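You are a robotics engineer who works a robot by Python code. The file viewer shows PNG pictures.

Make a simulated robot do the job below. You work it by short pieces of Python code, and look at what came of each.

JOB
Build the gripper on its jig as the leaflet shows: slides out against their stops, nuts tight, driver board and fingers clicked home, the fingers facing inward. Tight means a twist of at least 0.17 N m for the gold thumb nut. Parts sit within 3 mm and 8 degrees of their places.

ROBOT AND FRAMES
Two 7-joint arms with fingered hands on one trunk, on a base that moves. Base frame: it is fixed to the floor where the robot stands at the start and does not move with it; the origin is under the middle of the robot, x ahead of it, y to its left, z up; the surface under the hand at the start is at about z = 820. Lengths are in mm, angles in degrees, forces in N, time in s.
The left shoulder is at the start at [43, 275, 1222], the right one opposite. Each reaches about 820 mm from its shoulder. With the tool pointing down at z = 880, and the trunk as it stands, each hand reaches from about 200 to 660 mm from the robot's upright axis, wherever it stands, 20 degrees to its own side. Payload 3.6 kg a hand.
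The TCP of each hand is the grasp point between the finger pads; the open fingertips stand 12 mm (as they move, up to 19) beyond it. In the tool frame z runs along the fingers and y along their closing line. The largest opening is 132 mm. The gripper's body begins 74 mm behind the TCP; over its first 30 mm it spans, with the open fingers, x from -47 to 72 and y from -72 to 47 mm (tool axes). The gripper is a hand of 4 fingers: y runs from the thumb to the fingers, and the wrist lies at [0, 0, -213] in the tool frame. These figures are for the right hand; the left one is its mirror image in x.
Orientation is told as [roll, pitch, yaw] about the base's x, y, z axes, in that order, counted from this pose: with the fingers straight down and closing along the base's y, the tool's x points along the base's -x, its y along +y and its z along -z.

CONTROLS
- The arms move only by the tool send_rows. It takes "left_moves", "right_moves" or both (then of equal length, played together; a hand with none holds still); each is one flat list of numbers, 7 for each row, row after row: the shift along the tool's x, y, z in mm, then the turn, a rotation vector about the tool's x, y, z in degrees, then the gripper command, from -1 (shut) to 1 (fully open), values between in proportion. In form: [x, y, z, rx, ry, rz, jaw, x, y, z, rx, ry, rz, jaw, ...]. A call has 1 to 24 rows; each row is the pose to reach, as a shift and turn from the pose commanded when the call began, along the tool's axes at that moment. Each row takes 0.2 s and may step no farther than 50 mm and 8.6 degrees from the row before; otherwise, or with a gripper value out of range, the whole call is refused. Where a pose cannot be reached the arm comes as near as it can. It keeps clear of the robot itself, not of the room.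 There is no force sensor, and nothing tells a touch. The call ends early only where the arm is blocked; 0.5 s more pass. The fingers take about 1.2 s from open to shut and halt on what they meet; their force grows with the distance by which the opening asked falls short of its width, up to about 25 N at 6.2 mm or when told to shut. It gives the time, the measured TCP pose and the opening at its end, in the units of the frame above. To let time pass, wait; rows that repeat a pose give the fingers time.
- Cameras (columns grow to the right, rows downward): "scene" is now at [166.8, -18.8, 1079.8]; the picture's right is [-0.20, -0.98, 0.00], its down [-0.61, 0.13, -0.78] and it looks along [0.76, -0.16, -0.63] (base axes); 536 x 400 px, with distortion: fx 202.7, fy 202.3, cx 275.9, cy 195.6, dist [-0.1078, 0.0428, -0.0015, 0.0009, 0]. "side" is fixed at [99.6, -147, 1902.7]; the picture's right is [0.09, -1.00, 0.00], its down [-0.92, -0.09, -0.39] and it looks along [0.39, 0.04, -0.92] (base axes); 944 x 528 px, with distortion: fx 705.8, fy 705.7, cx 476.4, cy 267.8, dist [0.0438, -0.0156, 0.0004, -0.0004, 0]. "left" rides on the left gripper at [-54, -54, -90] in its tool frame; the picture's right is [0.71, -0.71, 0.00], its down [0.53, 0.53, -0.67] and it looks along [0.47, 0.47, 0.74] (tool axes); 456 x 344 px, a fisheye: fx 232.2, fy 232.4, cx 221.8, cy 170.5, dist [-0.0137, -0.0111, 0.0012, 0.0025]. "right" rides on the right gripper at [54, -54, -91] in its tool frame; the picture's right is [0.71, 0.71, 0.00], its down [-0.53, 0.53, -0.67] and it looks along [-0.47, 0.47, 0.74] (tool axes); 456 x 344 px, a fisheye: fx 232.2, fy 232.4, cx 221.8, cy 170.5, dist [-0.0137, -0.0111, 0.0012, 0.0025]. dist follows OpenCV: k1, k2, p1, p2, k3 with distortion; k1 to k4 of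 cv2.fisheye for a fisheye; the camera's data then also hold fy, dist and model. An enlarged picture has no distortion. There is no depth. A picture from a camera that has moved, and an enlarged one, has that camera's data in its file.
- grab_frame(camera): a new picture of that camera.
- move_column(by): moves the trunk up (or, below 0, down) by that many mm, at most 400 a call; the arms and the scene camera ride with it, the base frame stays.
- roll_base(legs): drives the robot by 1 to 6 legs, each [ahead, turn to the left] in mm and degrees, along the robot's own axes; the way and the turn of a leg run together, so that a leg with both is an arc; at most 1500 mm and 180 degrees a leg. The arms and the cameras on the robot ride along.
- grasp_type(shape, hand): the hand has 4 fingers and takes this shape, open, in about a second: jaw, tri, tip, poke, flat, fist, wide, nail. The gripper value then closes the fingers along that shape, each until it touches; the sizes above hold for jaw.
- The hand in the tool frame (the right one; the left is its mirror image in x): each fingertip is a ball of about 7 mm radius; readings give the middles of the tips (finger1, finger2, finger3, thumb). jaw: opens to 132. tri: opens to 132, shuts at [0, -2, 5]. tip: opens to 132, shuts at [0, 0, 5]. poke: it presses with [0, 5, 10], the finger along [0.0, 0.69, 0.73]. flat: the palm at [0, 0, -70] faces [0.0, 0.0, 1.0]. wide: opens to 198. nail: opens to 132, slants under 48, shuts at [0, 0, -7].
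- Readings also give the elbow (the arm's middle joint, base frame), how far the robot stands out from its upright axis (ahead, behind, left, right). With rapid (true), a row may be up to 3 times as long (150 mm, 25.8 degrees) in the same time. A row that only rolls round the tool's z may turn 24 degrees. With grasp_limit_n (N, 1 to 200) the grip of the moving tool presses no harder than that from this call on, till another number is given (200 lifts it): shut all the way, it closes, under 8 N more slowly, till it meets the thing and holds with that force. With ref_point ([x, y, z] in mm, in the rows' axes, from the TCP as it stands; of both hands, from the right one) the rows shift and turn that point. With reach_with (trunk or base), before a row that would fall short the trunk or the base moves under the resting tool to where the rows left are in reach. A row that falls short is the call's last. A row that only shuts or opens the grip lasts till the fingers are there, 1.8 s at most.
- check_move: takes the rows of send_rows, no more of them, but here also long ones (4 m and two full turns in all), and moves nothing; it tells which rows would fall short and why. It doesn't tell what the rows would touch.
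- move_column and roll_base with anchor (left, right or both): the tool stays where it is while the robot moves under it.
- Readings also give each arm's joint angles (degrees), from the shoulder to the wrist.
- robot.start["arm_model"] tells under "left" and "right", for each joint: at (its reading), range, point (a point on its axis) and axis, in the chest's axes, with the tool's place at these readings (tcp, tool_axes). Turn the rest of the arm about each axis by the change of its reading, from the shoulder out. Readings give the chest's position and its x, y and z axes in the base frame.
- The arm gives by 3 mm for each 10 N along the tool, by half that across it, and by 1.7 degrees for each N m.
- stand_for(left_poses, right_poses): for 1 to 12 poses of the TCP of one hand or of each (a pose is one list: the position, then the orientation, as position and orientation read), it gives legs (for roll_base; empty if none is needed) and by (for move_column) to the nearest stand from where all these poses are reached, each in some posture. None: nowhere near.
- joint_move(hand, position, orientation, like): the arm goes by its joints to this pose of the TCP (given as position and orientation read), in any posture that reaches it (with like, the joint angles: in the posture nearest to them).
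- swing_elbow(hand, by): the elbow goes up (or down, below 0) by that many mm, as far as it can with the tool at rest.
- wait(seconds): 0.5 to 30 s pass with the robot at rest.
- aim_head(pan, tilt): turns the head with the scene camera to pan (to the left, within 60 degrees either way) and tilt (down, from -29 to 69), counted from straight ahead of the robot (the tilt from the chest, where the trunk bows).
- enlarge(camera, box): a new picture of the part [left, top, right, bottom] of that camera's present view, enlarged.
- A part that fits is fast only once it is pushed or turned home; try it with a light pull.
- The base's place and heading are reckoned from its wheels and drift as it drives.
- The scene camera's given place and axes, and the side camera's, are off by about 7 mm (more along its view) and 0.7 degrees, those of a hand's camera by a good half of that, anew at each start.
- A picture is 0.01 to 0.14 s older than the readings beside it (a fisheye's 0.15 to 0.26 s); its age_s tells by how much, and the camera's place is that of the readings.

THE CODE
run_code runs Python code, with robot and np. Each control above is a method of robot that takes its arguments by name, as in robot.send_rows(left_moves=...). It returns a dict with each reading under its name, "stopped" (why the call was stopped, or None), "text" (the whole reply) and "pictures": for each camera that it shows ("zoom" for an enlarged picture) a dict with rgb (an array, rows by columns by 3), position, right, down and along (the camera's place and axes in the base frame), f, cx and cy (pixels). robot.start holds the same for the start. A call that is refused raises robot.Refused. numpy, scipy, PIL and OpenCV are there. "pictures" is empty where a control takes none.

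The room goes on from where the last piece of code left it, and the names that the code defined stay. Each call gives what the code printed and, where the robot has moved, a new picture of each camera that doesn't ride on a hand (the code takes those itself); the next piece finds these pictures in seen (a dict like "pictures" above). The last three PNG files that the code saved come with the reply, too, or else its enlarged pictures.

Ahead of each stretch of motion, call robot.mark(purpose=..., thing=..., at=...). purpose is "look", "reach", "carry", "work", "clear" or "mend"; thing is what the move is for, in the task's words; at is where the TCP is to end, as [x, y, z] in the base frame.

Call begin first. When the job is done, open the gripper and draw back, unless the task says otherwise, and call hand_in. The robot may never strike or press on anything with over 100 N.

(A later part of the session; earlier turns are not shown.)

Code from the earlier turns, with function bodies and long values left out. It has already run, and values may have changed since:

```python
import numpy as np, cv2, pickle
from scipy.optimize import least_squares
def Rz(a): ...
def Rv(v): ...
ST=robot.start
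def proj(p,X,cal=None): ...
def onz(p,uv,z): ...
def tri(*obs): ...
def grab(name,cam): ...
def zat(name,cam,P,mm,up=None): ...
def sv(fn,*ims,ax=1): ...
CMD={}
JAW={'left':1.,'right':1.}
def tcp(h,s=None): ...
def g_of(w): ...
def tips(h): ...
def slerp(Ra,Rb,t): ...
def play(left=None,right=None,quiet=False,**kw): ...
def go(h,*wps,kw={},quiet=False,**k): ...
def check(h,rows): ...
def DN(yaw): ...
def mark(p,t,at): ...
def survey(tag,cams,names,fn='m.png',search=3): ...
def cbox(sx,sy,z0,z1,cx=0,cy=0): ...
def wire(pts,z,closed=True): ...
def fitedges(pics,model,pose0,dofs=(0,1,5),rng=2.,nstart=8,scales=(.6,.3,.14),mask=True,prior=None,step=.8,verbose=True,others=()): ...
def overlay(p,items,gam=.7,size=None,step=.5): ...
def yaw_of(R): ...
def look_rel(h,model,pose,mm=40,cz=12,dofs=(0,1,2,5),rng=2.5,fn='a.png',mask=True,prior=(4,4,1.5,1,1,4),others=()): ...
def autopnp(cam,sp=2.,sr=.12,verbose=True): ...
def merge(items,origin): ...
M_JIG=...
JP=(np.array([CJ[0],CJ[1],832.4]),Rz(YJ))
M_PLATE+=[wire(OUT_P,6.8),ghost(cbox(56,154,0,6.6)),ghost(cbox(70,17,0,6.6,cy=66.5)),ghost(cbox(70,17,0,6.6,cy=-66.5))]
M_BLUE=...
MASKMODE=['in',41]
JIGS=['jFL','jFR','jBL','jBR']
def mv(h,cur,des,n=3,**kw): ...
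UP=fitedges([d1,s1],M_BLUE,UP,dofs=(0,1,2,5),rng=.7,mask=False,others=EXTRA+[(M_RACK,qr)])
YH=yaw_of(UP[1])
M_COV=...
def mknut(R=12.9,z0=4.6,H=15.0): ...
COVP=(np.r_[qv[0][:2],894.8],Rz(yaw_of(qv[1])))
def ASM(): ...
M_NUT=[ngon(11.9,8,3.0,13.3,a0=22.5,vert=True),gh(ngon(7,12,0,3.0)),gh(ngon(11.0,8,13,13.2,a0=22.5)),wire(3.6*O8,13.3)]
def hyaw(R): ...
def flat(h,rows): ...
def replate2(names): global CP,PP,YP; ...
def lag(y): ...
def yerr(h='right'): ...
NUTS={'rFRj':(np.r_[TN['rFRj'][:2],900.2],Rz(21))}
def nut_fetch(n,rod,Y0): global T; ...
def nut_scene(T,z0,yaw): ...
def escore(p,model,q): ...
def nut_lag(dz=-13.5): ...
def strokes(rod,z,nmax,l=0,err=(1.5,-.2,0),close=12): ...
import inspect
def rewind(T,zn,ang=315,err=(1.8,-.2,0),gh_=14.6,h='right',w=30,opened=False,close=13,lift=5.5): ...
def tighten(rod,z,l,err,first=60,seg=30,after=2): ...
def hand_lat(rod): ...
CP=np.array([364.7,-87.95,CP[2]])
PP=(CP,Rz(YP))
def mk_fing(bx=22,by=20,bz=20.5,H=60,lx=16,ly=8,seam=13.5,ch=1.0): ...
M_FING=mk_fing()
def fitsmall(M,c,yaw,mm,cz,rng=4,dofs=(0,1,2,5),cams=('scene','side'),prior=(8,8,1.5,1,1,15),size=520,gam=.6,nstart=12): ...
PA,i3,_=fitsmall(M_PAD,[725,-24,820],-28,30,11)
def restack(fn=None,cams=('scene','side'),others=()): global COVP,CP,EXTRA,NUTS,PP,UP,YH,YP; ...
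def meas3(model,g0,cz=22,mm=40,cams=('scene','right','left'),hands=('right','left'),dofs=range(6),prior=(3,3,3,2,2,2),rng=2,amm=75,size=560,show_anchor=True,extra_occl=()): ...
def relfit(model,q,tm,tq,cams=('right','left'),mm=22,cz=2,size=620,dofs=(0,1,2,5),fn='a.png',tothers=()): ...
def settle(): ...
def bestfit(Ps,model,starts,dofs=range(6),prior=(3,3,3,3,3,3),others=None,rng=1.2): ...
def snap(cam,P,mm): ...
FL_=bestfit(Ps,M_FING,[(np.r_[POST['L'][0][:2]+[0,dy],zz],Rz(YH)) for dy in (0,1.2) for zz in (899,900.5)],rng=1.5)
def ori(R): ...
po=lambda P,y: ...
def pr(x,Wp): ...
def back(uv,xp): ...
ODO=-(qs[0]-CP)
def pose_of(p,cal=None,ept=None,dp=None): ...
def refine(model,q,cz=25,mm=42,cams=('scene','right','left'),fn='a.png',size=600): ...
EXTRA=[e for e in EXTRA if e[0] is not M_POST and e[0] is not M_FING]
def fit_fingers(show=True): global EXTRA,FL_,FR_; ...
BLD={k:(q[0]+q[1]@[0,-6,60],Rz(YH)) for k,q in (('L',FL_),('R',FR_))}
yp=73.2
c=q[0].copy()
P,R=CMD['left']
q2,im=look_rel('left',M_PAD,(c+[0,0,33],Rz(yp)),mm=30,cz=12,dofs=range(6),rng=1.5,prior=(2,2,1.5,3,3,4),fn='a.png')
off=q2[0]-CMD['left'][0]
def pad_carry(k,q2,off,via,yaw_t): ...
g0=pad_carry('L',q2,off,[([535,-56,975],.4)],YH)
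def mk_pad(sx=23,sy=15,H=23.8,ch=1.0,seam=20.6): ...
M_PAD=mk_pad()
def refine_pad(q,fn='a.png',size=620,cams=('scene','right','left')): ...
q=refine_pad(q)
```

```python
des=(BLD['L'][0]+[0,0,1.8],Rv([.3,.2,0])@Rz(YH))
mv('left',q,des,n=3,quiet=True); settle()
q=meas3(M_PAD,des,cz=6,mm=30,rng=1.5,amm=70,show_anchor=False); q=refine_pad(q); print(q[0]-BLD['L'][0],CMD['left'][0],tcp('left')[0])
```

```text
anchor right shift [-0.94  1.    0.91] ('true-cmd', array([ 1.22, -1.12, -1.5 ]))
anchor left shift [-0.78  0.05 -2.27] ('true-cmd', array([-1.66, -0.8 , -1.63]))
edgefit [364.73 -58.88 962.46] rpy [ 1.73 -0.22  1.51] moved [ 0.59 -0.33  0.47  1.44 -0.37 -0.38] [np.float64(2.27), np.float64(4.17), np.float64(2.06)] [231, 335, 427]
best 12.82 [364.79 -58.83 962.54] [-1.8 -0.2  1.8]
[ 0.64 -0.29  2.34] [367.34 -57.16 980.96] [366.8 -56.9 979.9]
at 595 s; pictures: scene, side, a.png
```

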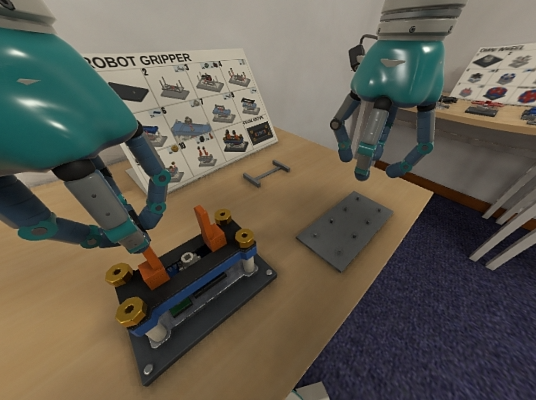

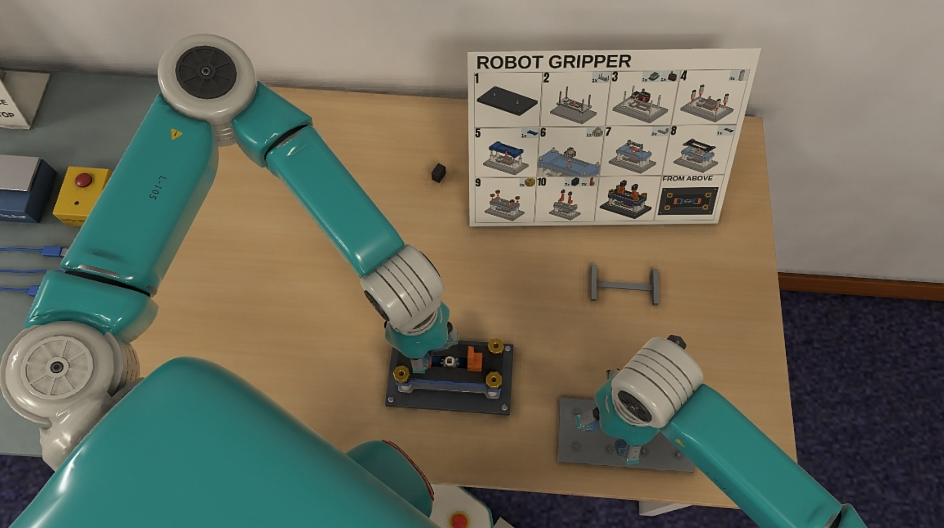

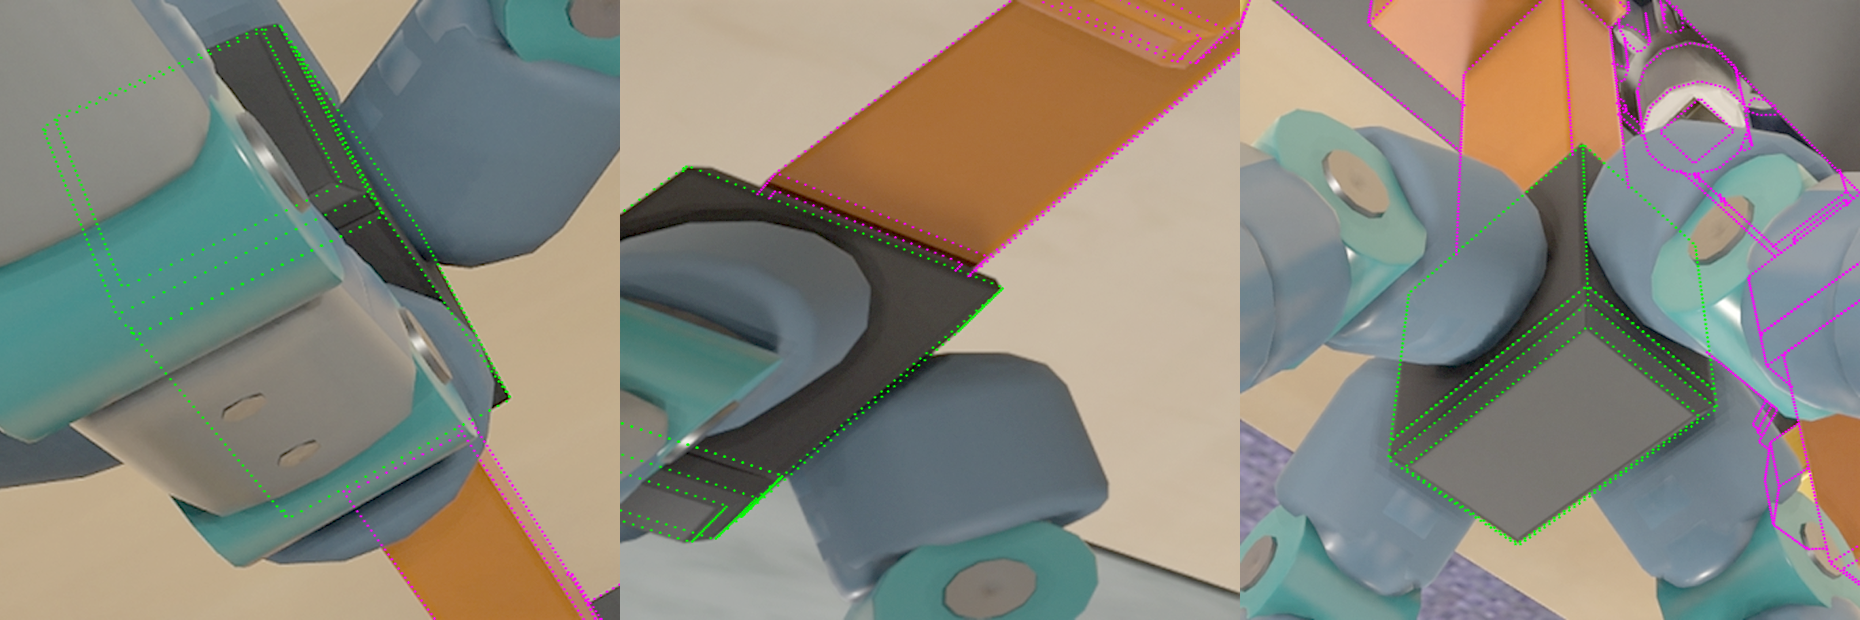

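```python
P,R=CMD['left']; mark('work','pad',BLD['L'][0]+[0,0,-2]); d=np.array([-.7,.3,0])
play(left=[(P+d+[0,0,-z],R,JAW['left']) for z in (1.2,3.5,6.5,10)],quiet=True); settle()
g=(BLD['L'][0]+[0,0,-7.7],Rz(YH))
q=meas3(M_PAD,g,cz=6,mm=30,rng=1.5,amm=70,show_anchor=False); q=refine_pad(q); print(q[0]-BLD['L'][0],CMD['left'][0],tcp('left')[0],ST['left_grip_width'])
```

```text
anchor right shift [-0.94  0.9   0.97] ('true-cmd', array([ 1.22, -1.21, -1.44]))
anchor left shift [ 0.13  0.05 -1.47] ('true-cmd', array([-1.45, -1.05, -1.6 ]))
edgefit [364.24 -58.7  952.52] rpy [ 1.63 -0.16  1.55] moved [ 0.1  -0.16  0.03  1.64 -0.12 -0.33] [np.float64(2.28), np.float64(3.67), np.float64(2.11)] [270, 447, 420]
best 13.08 [364.22 -58.66 952.49] [-1.5 -0.1  1.6]
[ 0.08 -0.12 -7.7 ] [366.64 -56.86 970.96] [365.3 -57.9 970. ] 17.2
at 597 s; pictures: scene, side, a.png
```

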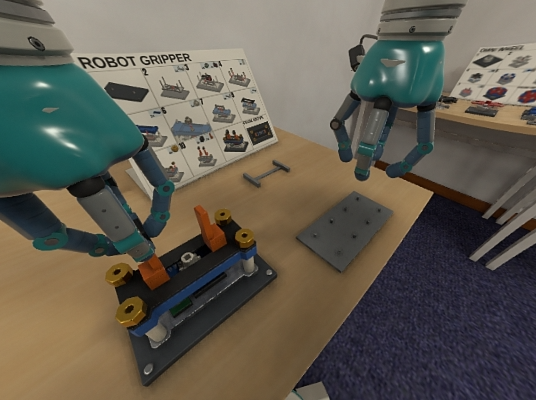

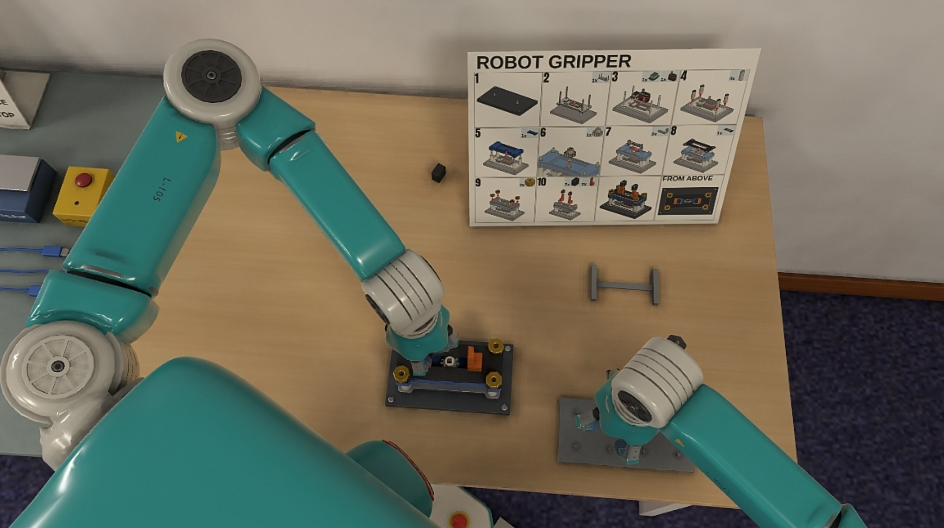

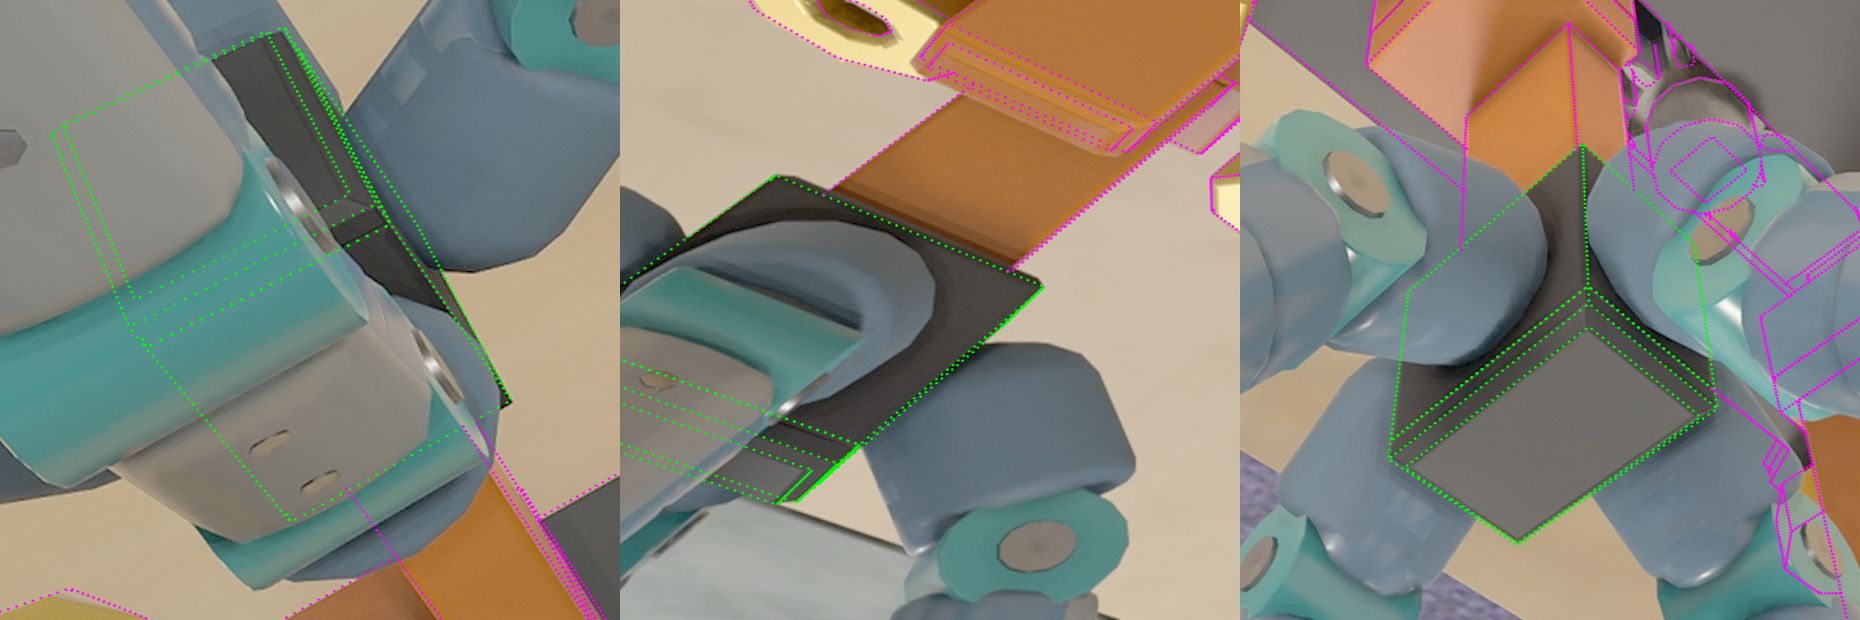

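```python
P,R=CMD['left']; d=np.array([0,.3,0])
play(left=[(P+d+[0,0,-z],R,-1) for z in (4,8.5,12.5,16,19)],quiet=True); settle()
g=(BLD['L'][0]+[0,0,-20.3],Rz(YH))
q=meas3(M_PAD,g,cz=6,mm=30,rng=2,amm=70,show_anchor=False); q=refine_pad(q); print(q[0]-BLD['L'][0],CMD['left'][0],tcp('left')[0],ST['left_grip_width'],tips('left').round(1).tolist())
```

```text
anchor right shift [-1.29  1.32  0.47] ('true-cmd', array([ 0.44,  0.1 , -2.13]))
anchor left shift [-1.03 -0.42 -2.68] ('true-cmd', array([-2.85, -1.73,  3.54]))
edgefit [363.64 -58.65 940.21] rpy [-1.56 -0.67  1.63] moved [-0.5  -0.11  0.31 -1.54 -0.72 -0.26] [np.float64(1.39), np.float64(3.23), np.float64(2.74)] [317, 589, 416]
best 12.63 [363.57 -58.67 940.22] [-1.6 -1.1  2. ]
[ -0.57  -0.12 -19.98] [366.64 -56.56 951.96] [365.4 -58.4 956.4] 17.8 [[-10.0, 0.3, 3.7], [0.2, 15.4, 6.2], [10.9, -0.2, 3.1], [0.2, -13.9, 3.8]]
at 598 s; pictures: scene, side, a.png
```

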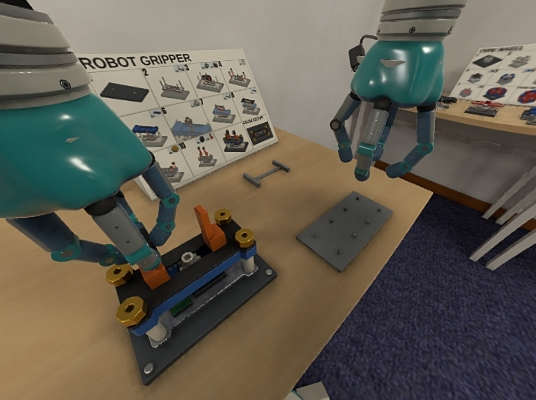

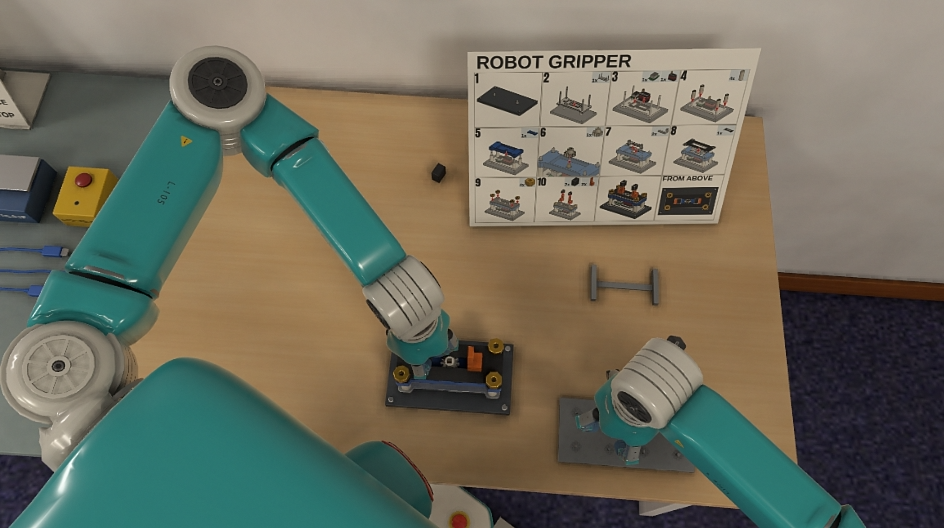

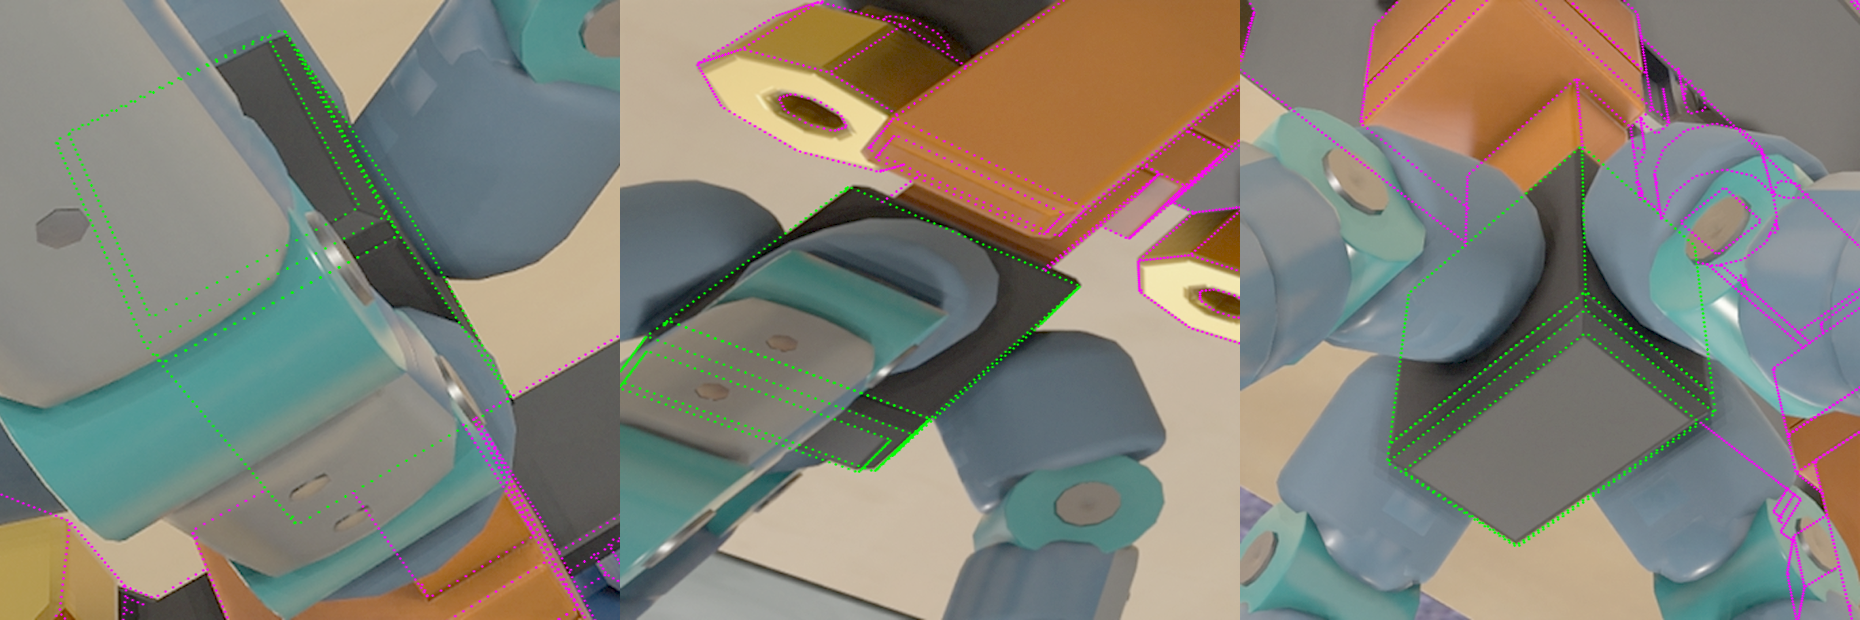

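```python
P,R=CMD['left']
play(left=[(P+[0,.4,4],R,-1),(P+[0,.8,7.5],R,-1),(P+[0,.8,9.6],R,-1)],quiet=True); settle()
print(CMD['left'][0],tcp('left')[0],ST['left_grip_width'],tips('left').round(1).tolist())
def stack6():
    MASKMODE[:]=['all',0]; survey('s',['scene'],JIGS,search=1.5,fn=None); autopnp('scene',verbose=False)
    S_=merge([(M_PLATE,PP),(M_BLUE,UP),(M_COV,COVP)]+[(M_NUT,NUTS[k]) for k in NUTS],CP)
    Ps=[zat('k_'+k,k,CP+[0,0,40],115) for k in ('scene','side')]
    return fitedges(Ps,S_,(CP,np.eye(3)),dofs=range(6),rng=2.5,prior=(3,3,3,3,3,3),others=[(M_JIG,JP),(M_FING,FL_),(M_FING,FR_)],step=1,nstart=4)
qs=stack6()
q=meas3(M_PAD,(q[0]+[0,.5,2],Rz(YH)),cz=6,mm=30,rng=2,amm=70,show_anchor=False); q=refine_pad(q); print(q[0]-BLD['L'][0])
```

```text
[366.64 -55.76 961.56] [365.8 -56.  960.3] 17.7 [[-10.0, 0.3, 3.7], [0.2, 15.4, 6.2], [11.6, 0.2, 3.1], [0.2, -13.9, 3.8]]
edgefit [364.69 -88.35 832.4 ] rpy [-0.06  0.13 -0.02] moved [-0.05 -0.03 -0.25 -0.06  0.13 -0.02] [np.float64(3.66), np.float64(3.12)] [1591, 1719]
anchor right shift [-0.97  2.33 -1.45] ('true-cmd', array([ 0.91, -0.02, -2.87]))
anchor left shift [-1.12 -0.73 -1.57] ('true-cmd', array([-2.15, -1.57, -2.24]))
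edgefit [364.12 -57.91 942.65] rpy [-1.21  0.07  1.32] moved [ 0.55  0.26  0.43 -1.21  0.04 -0.57] [np.float64(1.86), np.float64(3.03), np.float64(2.71)] [334, 542, 437]
best 12.43 [364.12 -57.9  943.05] [-1.8 -0.6  1.7]
[ -0.02   0.64 -17.15]
at 600 s; pictures: scene, side, a.png
```

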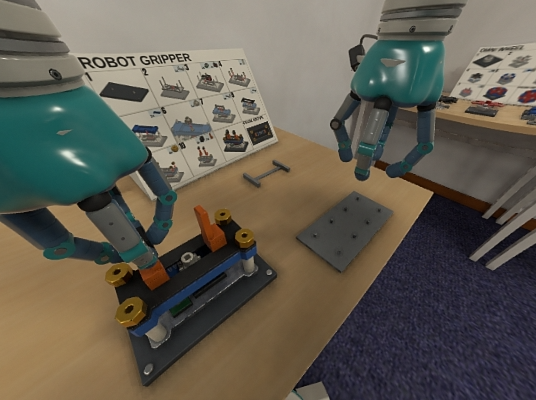

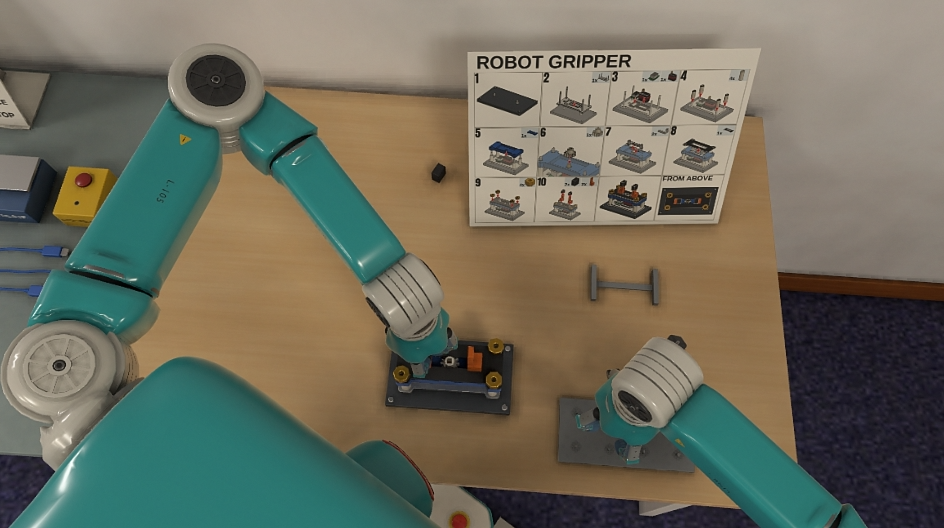

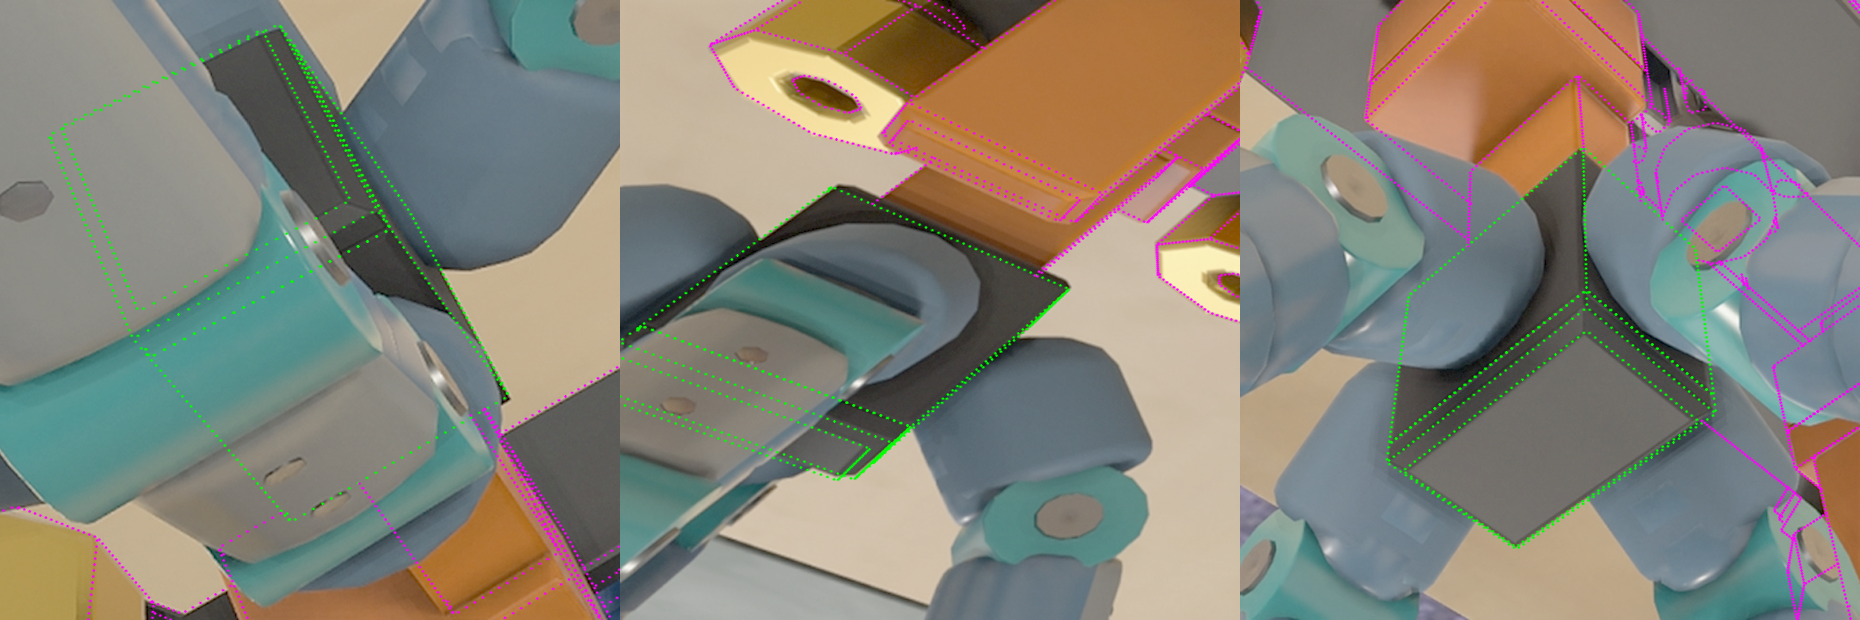

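```python
P,R=CMD['left']; print(P)
play(left=[(np.r_[P[0],P[1]-.4,z],R,-1) for z in (958,954,950,947.3)],quiet=True); settle()
q=meas3(M_PAD,(BLD['L'][0]+[0,0,-20.3],Rz(YH)),cz=6,mm=30,rng=2,amm=70,show_anchor=False); q=refine_pad(q); print(q[0]-BLD['L'][0],CMD['left'][0],tcp('left')[0],ST['left_grip_width'],tips('left').round(1).tolist())
```

```text
[366.64 -55.76 961.56]
anchor right shift [ 0.46  1.76 -0.22] ('true-cmd', array([ 0.07,  0.41, -2.89]))
anchor left shift [-1.84 -0.51 -0.89] ('true-cmd', array([-2.75, -1.72,  7.35]))
edgefit [363.67 -58.35 939.86] rpy [-0.3  -1.18  1.59] moved [-0.47  0.2  -0.03 -0.26 -1.19 -0.3 ] [np.float64(1.91), np.float64(3.16), np.float64(2.97)] [402, 581, 436]
best 13.35 [363.6  -58.3  939.75] [-0.1 -0.7  1.5]
[ -0.55   0.25 -20.45] [366.64 -56.16 947.3 ] [364.4 -55.8 956.7] 19.2 [[-9.6, -0.8, 1.8], [0.1, 14.6, 3.6], [12.1, 0.8, 2.6], [0.2, -13.9, 3.8]]
at 601 s; pictures: scene, side, a.png
```

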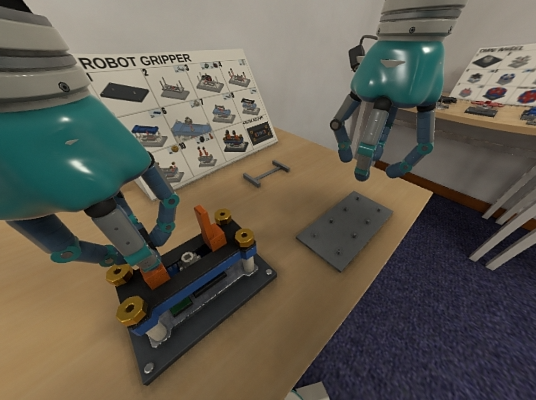

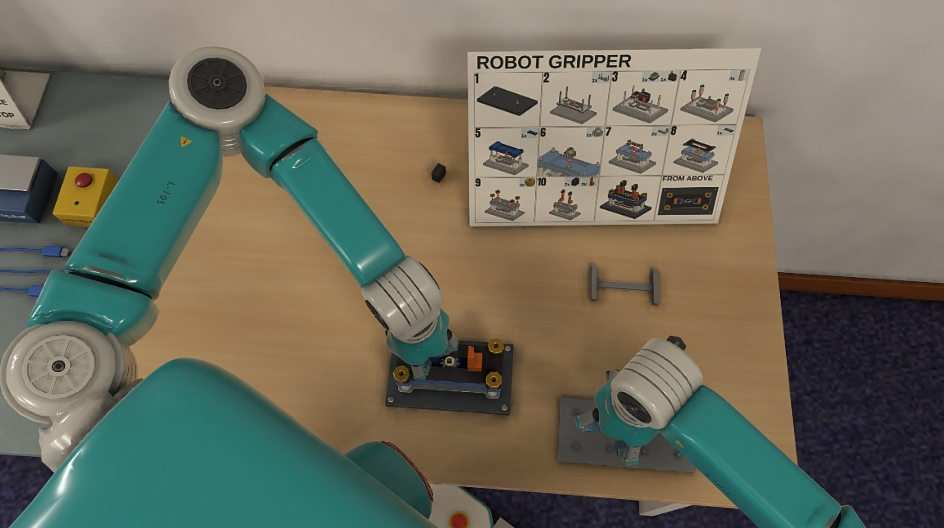

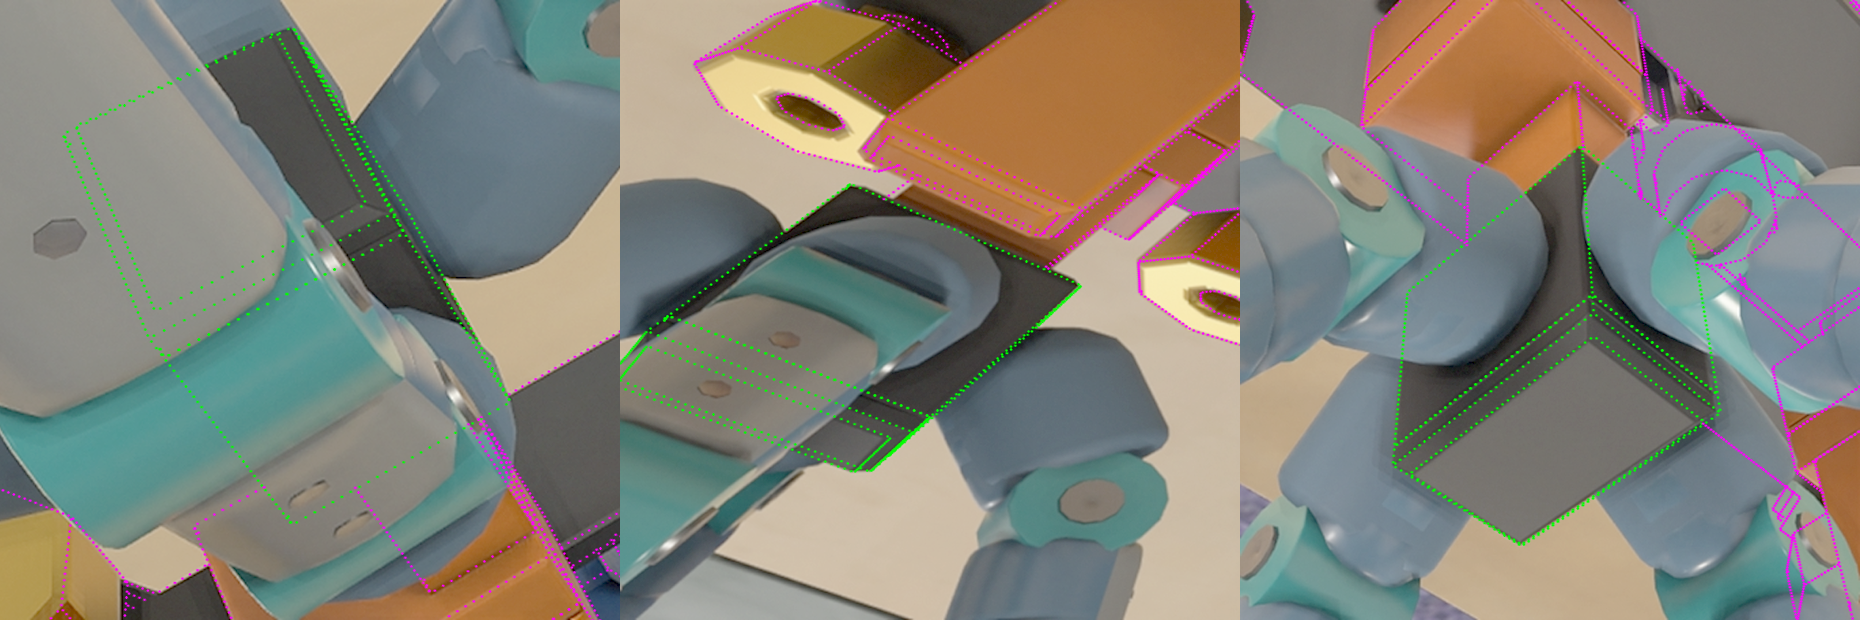

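```python
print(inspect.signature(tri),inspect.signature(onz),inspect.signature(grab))
ps=grab('gs','side'); pc=grab('gc','scene')
def ray(p,uv):
    o,R=pose_of(p); 
    s=least_squares(lambda x:(proj(p,o+R@np.r_[x,1]*300)[0]-uv),[0,0]); d=R@np.r_[s.x,1]; return o,d/np.linalg.norm(d)
def tri2(a,b):
    A=sum(np.eye(3)-np.outer(d,d) for o,d in (a,b)); B_=sum((np.eye(3)-np.outer(d,d))@o for o,d in (a,b)); return np.linalg.solve(A,B_)
TRc=tri2(ray(ps,(762,48)),ray(pc,(246,47))); BRc=tri2(ray(ps,(718,224)),ray(pc,(279,141))); o,d=ray(ps,(470,226)); BLc=o+d*(822-o[2])/d[2]
n=np.cross(BRc-BLc,TRc-BRc); n/=np.linalg.norm(n); o,d=ray(ps,(468,52)); TLc=o+d*((BLc-o)@n)/(d@n); print(TRc,BRc,BLc,TLc)
E=np.array([BLc+(TLc-BLc)*t for t in np.linspace(0,1,9)]); print(np.c_[E,np.linalg.norm(E[:,:2]-PA[0][:2],axis=1),E[:,2]-838].round(0))
```

```text
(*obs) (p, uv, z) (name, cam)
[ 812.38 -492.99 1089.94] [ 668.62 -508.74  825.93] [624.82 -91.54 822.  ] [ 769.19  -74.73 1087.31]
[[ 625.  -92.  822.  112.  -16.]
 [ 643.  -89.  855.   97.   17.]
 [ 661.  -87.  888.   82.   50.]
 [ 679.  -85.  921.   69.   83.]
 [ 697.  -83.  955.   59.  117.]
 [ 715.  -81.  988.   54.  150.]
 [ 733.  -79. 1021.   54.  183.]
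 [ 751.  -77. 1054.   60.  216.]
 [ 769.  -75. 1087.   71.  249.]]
at 601 s; pictures: none, as the robot has not moved
```

```python
P,R=CMD['left']; Pd=np.array([366.3,-56.0,956.5])
play(left=[(Pd-[0,0,4],R,-1),(Pd,R,-1)],quiet=True)
mark('clear','pad',Pd+[0,0,32]); play(left=[(Pd,R,g_of(34))],quiet=True,grasp_limit_n=200)
c=PA[0].copy(); c[2]=820; yp=yaw_of(PA[1]); yh=yp+90
check('left',[(Pd+[0,0,32],DN(91),0),(c+[-25,50,110],DN(yh),0),(c+[0,1,44],DN(yh),0),(c+[0,1,18],DN(yh),0)])
mark('reach','pad',c+[0,0,18])
go('left',(Pd+[0,0,34],DN(91.5),g_of(35)),(c+[-40,55,115],DN(yh),g_of(36)),(c+[0,20,62],DN(yh),g_of(36)),(c+[0,2,44],DN(yh),g_of(36)),v=42,w=8.4,blend=14); settle()
q,im=look_rel('left',M_PAD,(c+[0,1,1],PA[1]),mm=32,cz=12,dofs=(0,1,2,5),rng=3,prior=(4,4,1.5,1,1,4),fn='a.png'); print(q[0]-c,yaw_of(q[1]))
sv('b.png',overlay(zat('t','side',c+[0,-20,130],130),[],size=520),overlay(zat('t','scene',c+[0,-20,130],150),[],size=520))
```

```text
left 4 rows: every row is in reach
left t=606.3 P [717.4 -24.  862.7] o [ 0.4 -0.1 65.4] meas-cmd [ 0.55  1.36 -1.3 ] [0.26 0.32 0.15] w 36.9 q [ 74  35 -88  44 -82  69  28]
edgefit [716.18 -28.02 820.48] rpy [  0.     0.   -24.28] moved [-0.67 -1.66 -0.52  0.    0.    0.47] [np.float64(3.17)] [356]
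[-0.67 -0.66  0.48] -24.279816771752106
at 607 s; pictures: scene, side, a.png, b.png
```

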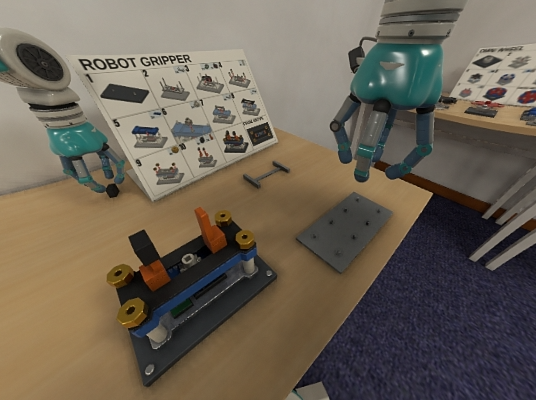

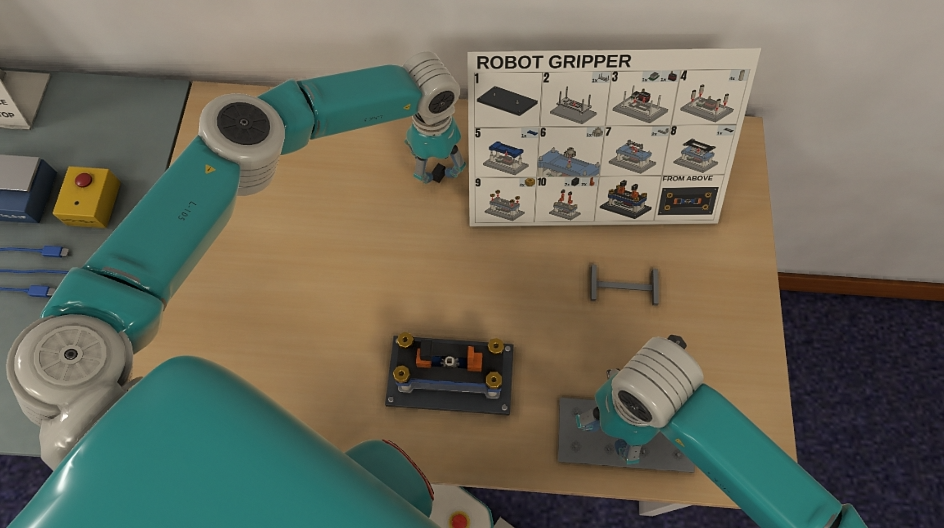

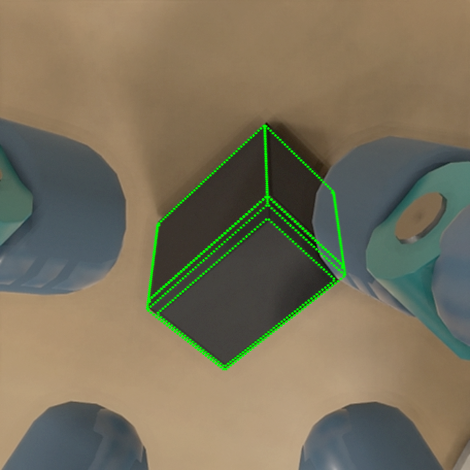

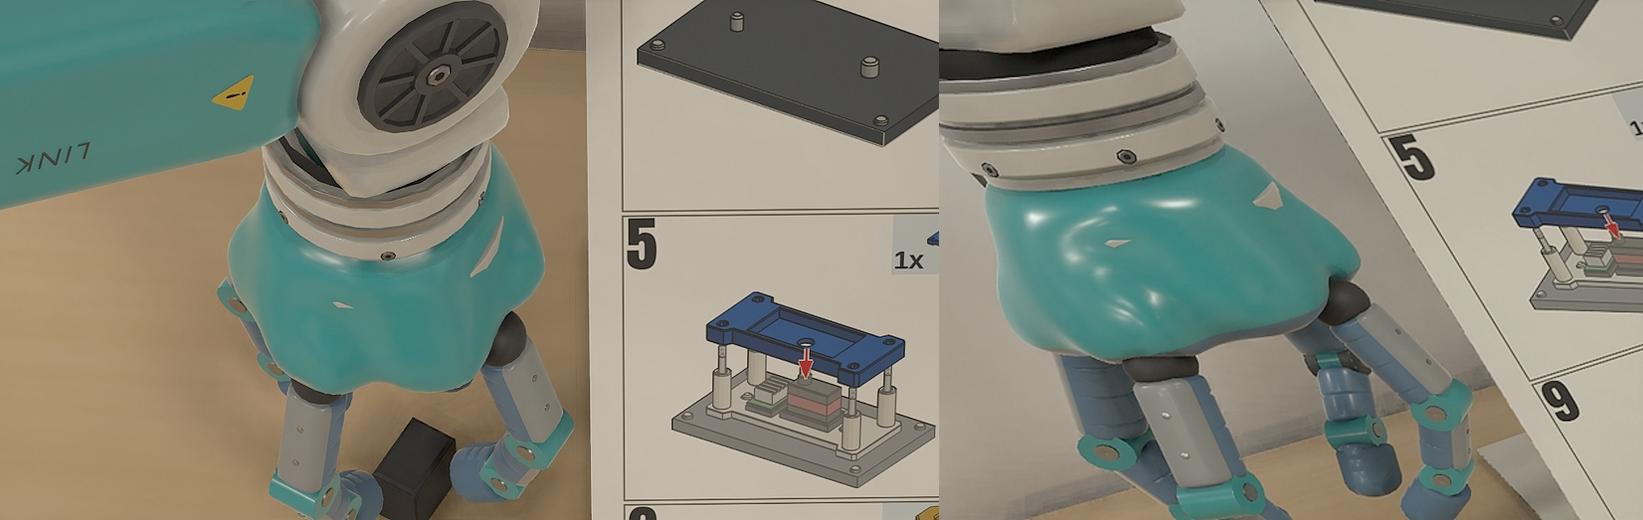

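```python
yp=-24.5; c=q[0].copy()+[.3,.4,.5]
go('left',(c+[0,0,18.2],DN(yp+90),g_of(32)),n=3,quiet=True)
play(left=[(*CMD['left'],g_of(8))]*2,quiet=True,grasp_limit_n=200); print(tips('left').round(1).tolist(),ST['left_grip_width'])
P,R=CMD['left']; mark('carry','pad',BLD['R'][0]+[0,0,22])
play(left=[(P+[0,y,z],R,JAW['left']) for y,z in ((0,3),(0,9),(3,18),(10,32))],quiet=True)
q2,im=look_rel('left',M_PAD,(c+[0,10,33],Rz(yp)),mm=30,cz=12,dofs=range(6),rng=1.5,prior=(2,2,1.5,3,3,4),fn='a.png'); off=q2[0]-CMD['left'][0]; print(off,ST['left_grip_width'],tips('left').round(1).tolist())
```

```text
[[-11.6, -0.2, 3.0], [0.8, 15.4, 4.8], [12.0, 0.2, 4.3], [0.7, -13.9, 4.0]] 17.4
edgefit [715.46 -16.8  854.9 ] rpy [  1.4   -0.9  -24.02] moved [-1.02  0.82  0.92  0.9  -1.39  0.49] [np.float64(3.42)] [297]
[ -1.02   0.82 -16.28] 17.3 [[-11.6, -0.2, 3.0], [0.8, 15.4, 4.8], [12.0, 0.2, 4.3], [0.7, -13.9, 4.0]]
at 610 s; pictures: scene, side, a.png
```

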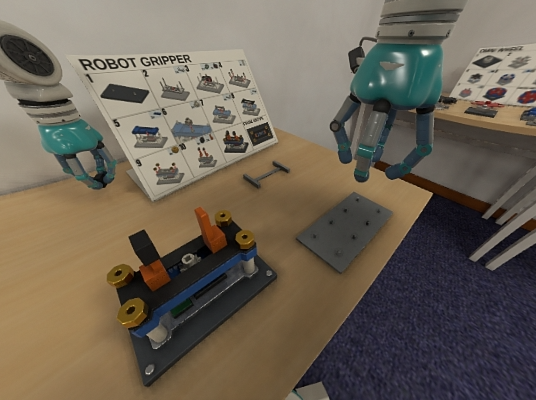

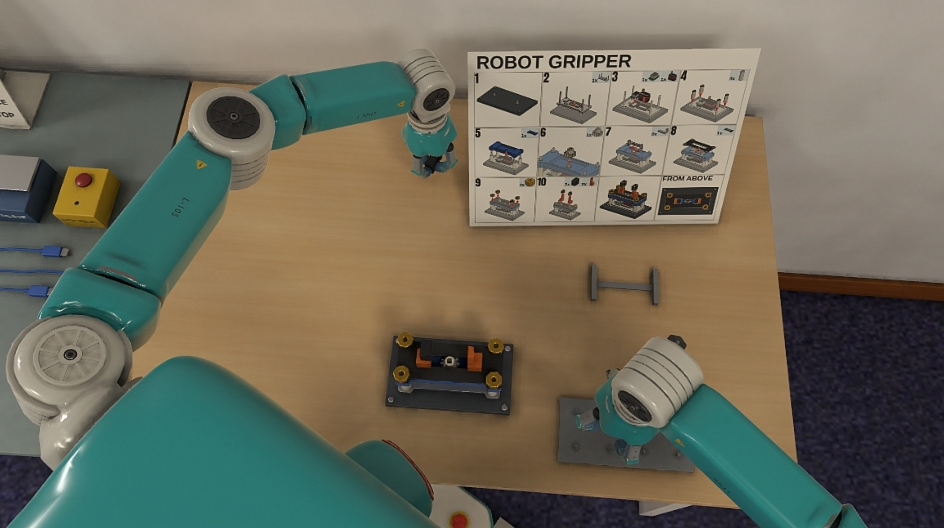

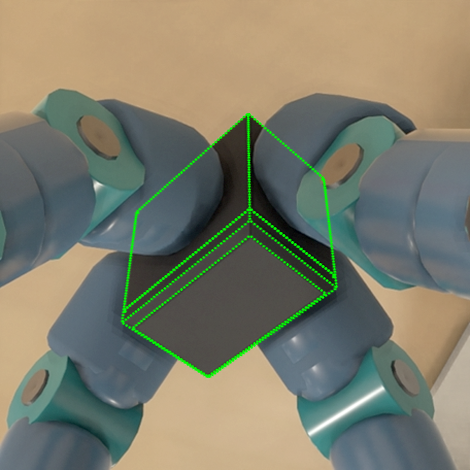

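```python
survey('s',['scene'],JIGS,search=1.5,fn=None); autopnp('scene',verbose=False)
EXTRA=[e for e in EXTRA if e[0] is not M_FING]; restack(); fit_fingers(show=False)
BLD={k:(q_[0]+q_[1]@[0,-6,60],Rz(YH)) for k,q_ in (('L',FL_),('R',FR_))}; print(BLD['L'][0],BLD['R'][0])
PADL,i1,_=fitsmall(M_PAD,BLD['L'][0]-[0,0,20.2],YH,24,12,rng=1.2,dofs=range(6),prior=(2,2,2,2,2,2)); print(PADL[0]-BLD['L'][0]); EXTRA.append((M_PAD,PADL))
g0=pad_carry('R',q2,off,[([690,8,925],.1),([580,-15,990],.5)],YH)
q=meas3(M_PAD,g0,cz=6,mm=30,rng=2.5,amm=70,show_anchor=False); q=refine_pad(q); print(q[0]-BLD['R'][0]); sv('b.png',*i1)
```

```text
edgefit [364.69 -88.3  832.65] rpy [0.   0.   0.06] moved [-0.04  0.02  0.    0.    0.    0.06] [np.float64(3.09), np.float64(3.01)] [1654, 2131]
CP [364.69 -88.3  832.65] YP 1.81 UP [365.2  -89.08 878.5 ] YH 1.95
best 8.5 [363.9  -52.33 900.52] [ 1.4 -0.1  2.6]
[-0.05 36.77 22.02]
best 18.35 [ 365.7  -125.74  900.67] [  -0.     0.1 -177.9]
[ -0.75 -36.65  22.17]
[364.09 -59.83 960.35] [ 365.4  -119.75  960.67]
edgefit [363.7  -58.03 940.71] rpy [0.12 0.18 1.58] moved [-0.39  1.79  0.56  0.12  0.19 -0.37] [np.float64(4.79), np.float64(2.74)] [509, 493]
[ -0.39   1.79 -19.64]
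left t=613.2 P [ 369.2 -119.2  985.3] o [ 0.4  0.7 91.4] meas-cmd [ 0.8  -0.36 -1.15] [ 0.   -0.04 -0.06] w 17.6 q [ 95  32 -89 112 -88  72 130]
anchor right shift [-0.25  3.1   0.03] ('true-cmd', array([ 1.25,  0.46, -2.74]))
anchor left shift [ 0.22  0.07 -0.35] ('true-cmd', array([ 0.16, -0.15, -0.7 ]))
edgefit [ 367.64 -119.09  965.47] rpy [-1.93 -0.29  0.32] moved [ 0.15  1.09 -3.01 -1.92 -0.33 -1.64] [np.float64(2.49), np.float64(2.78), np.float64(2.19)] [299, 393, 401]
best 9.12 [ 367.58 -119.12  965.5 ] [-2.2 -0.1  0.6]
[2.17 0.63 4.83]
at 614 s; pictures: scene, side, a.png, b.png
```

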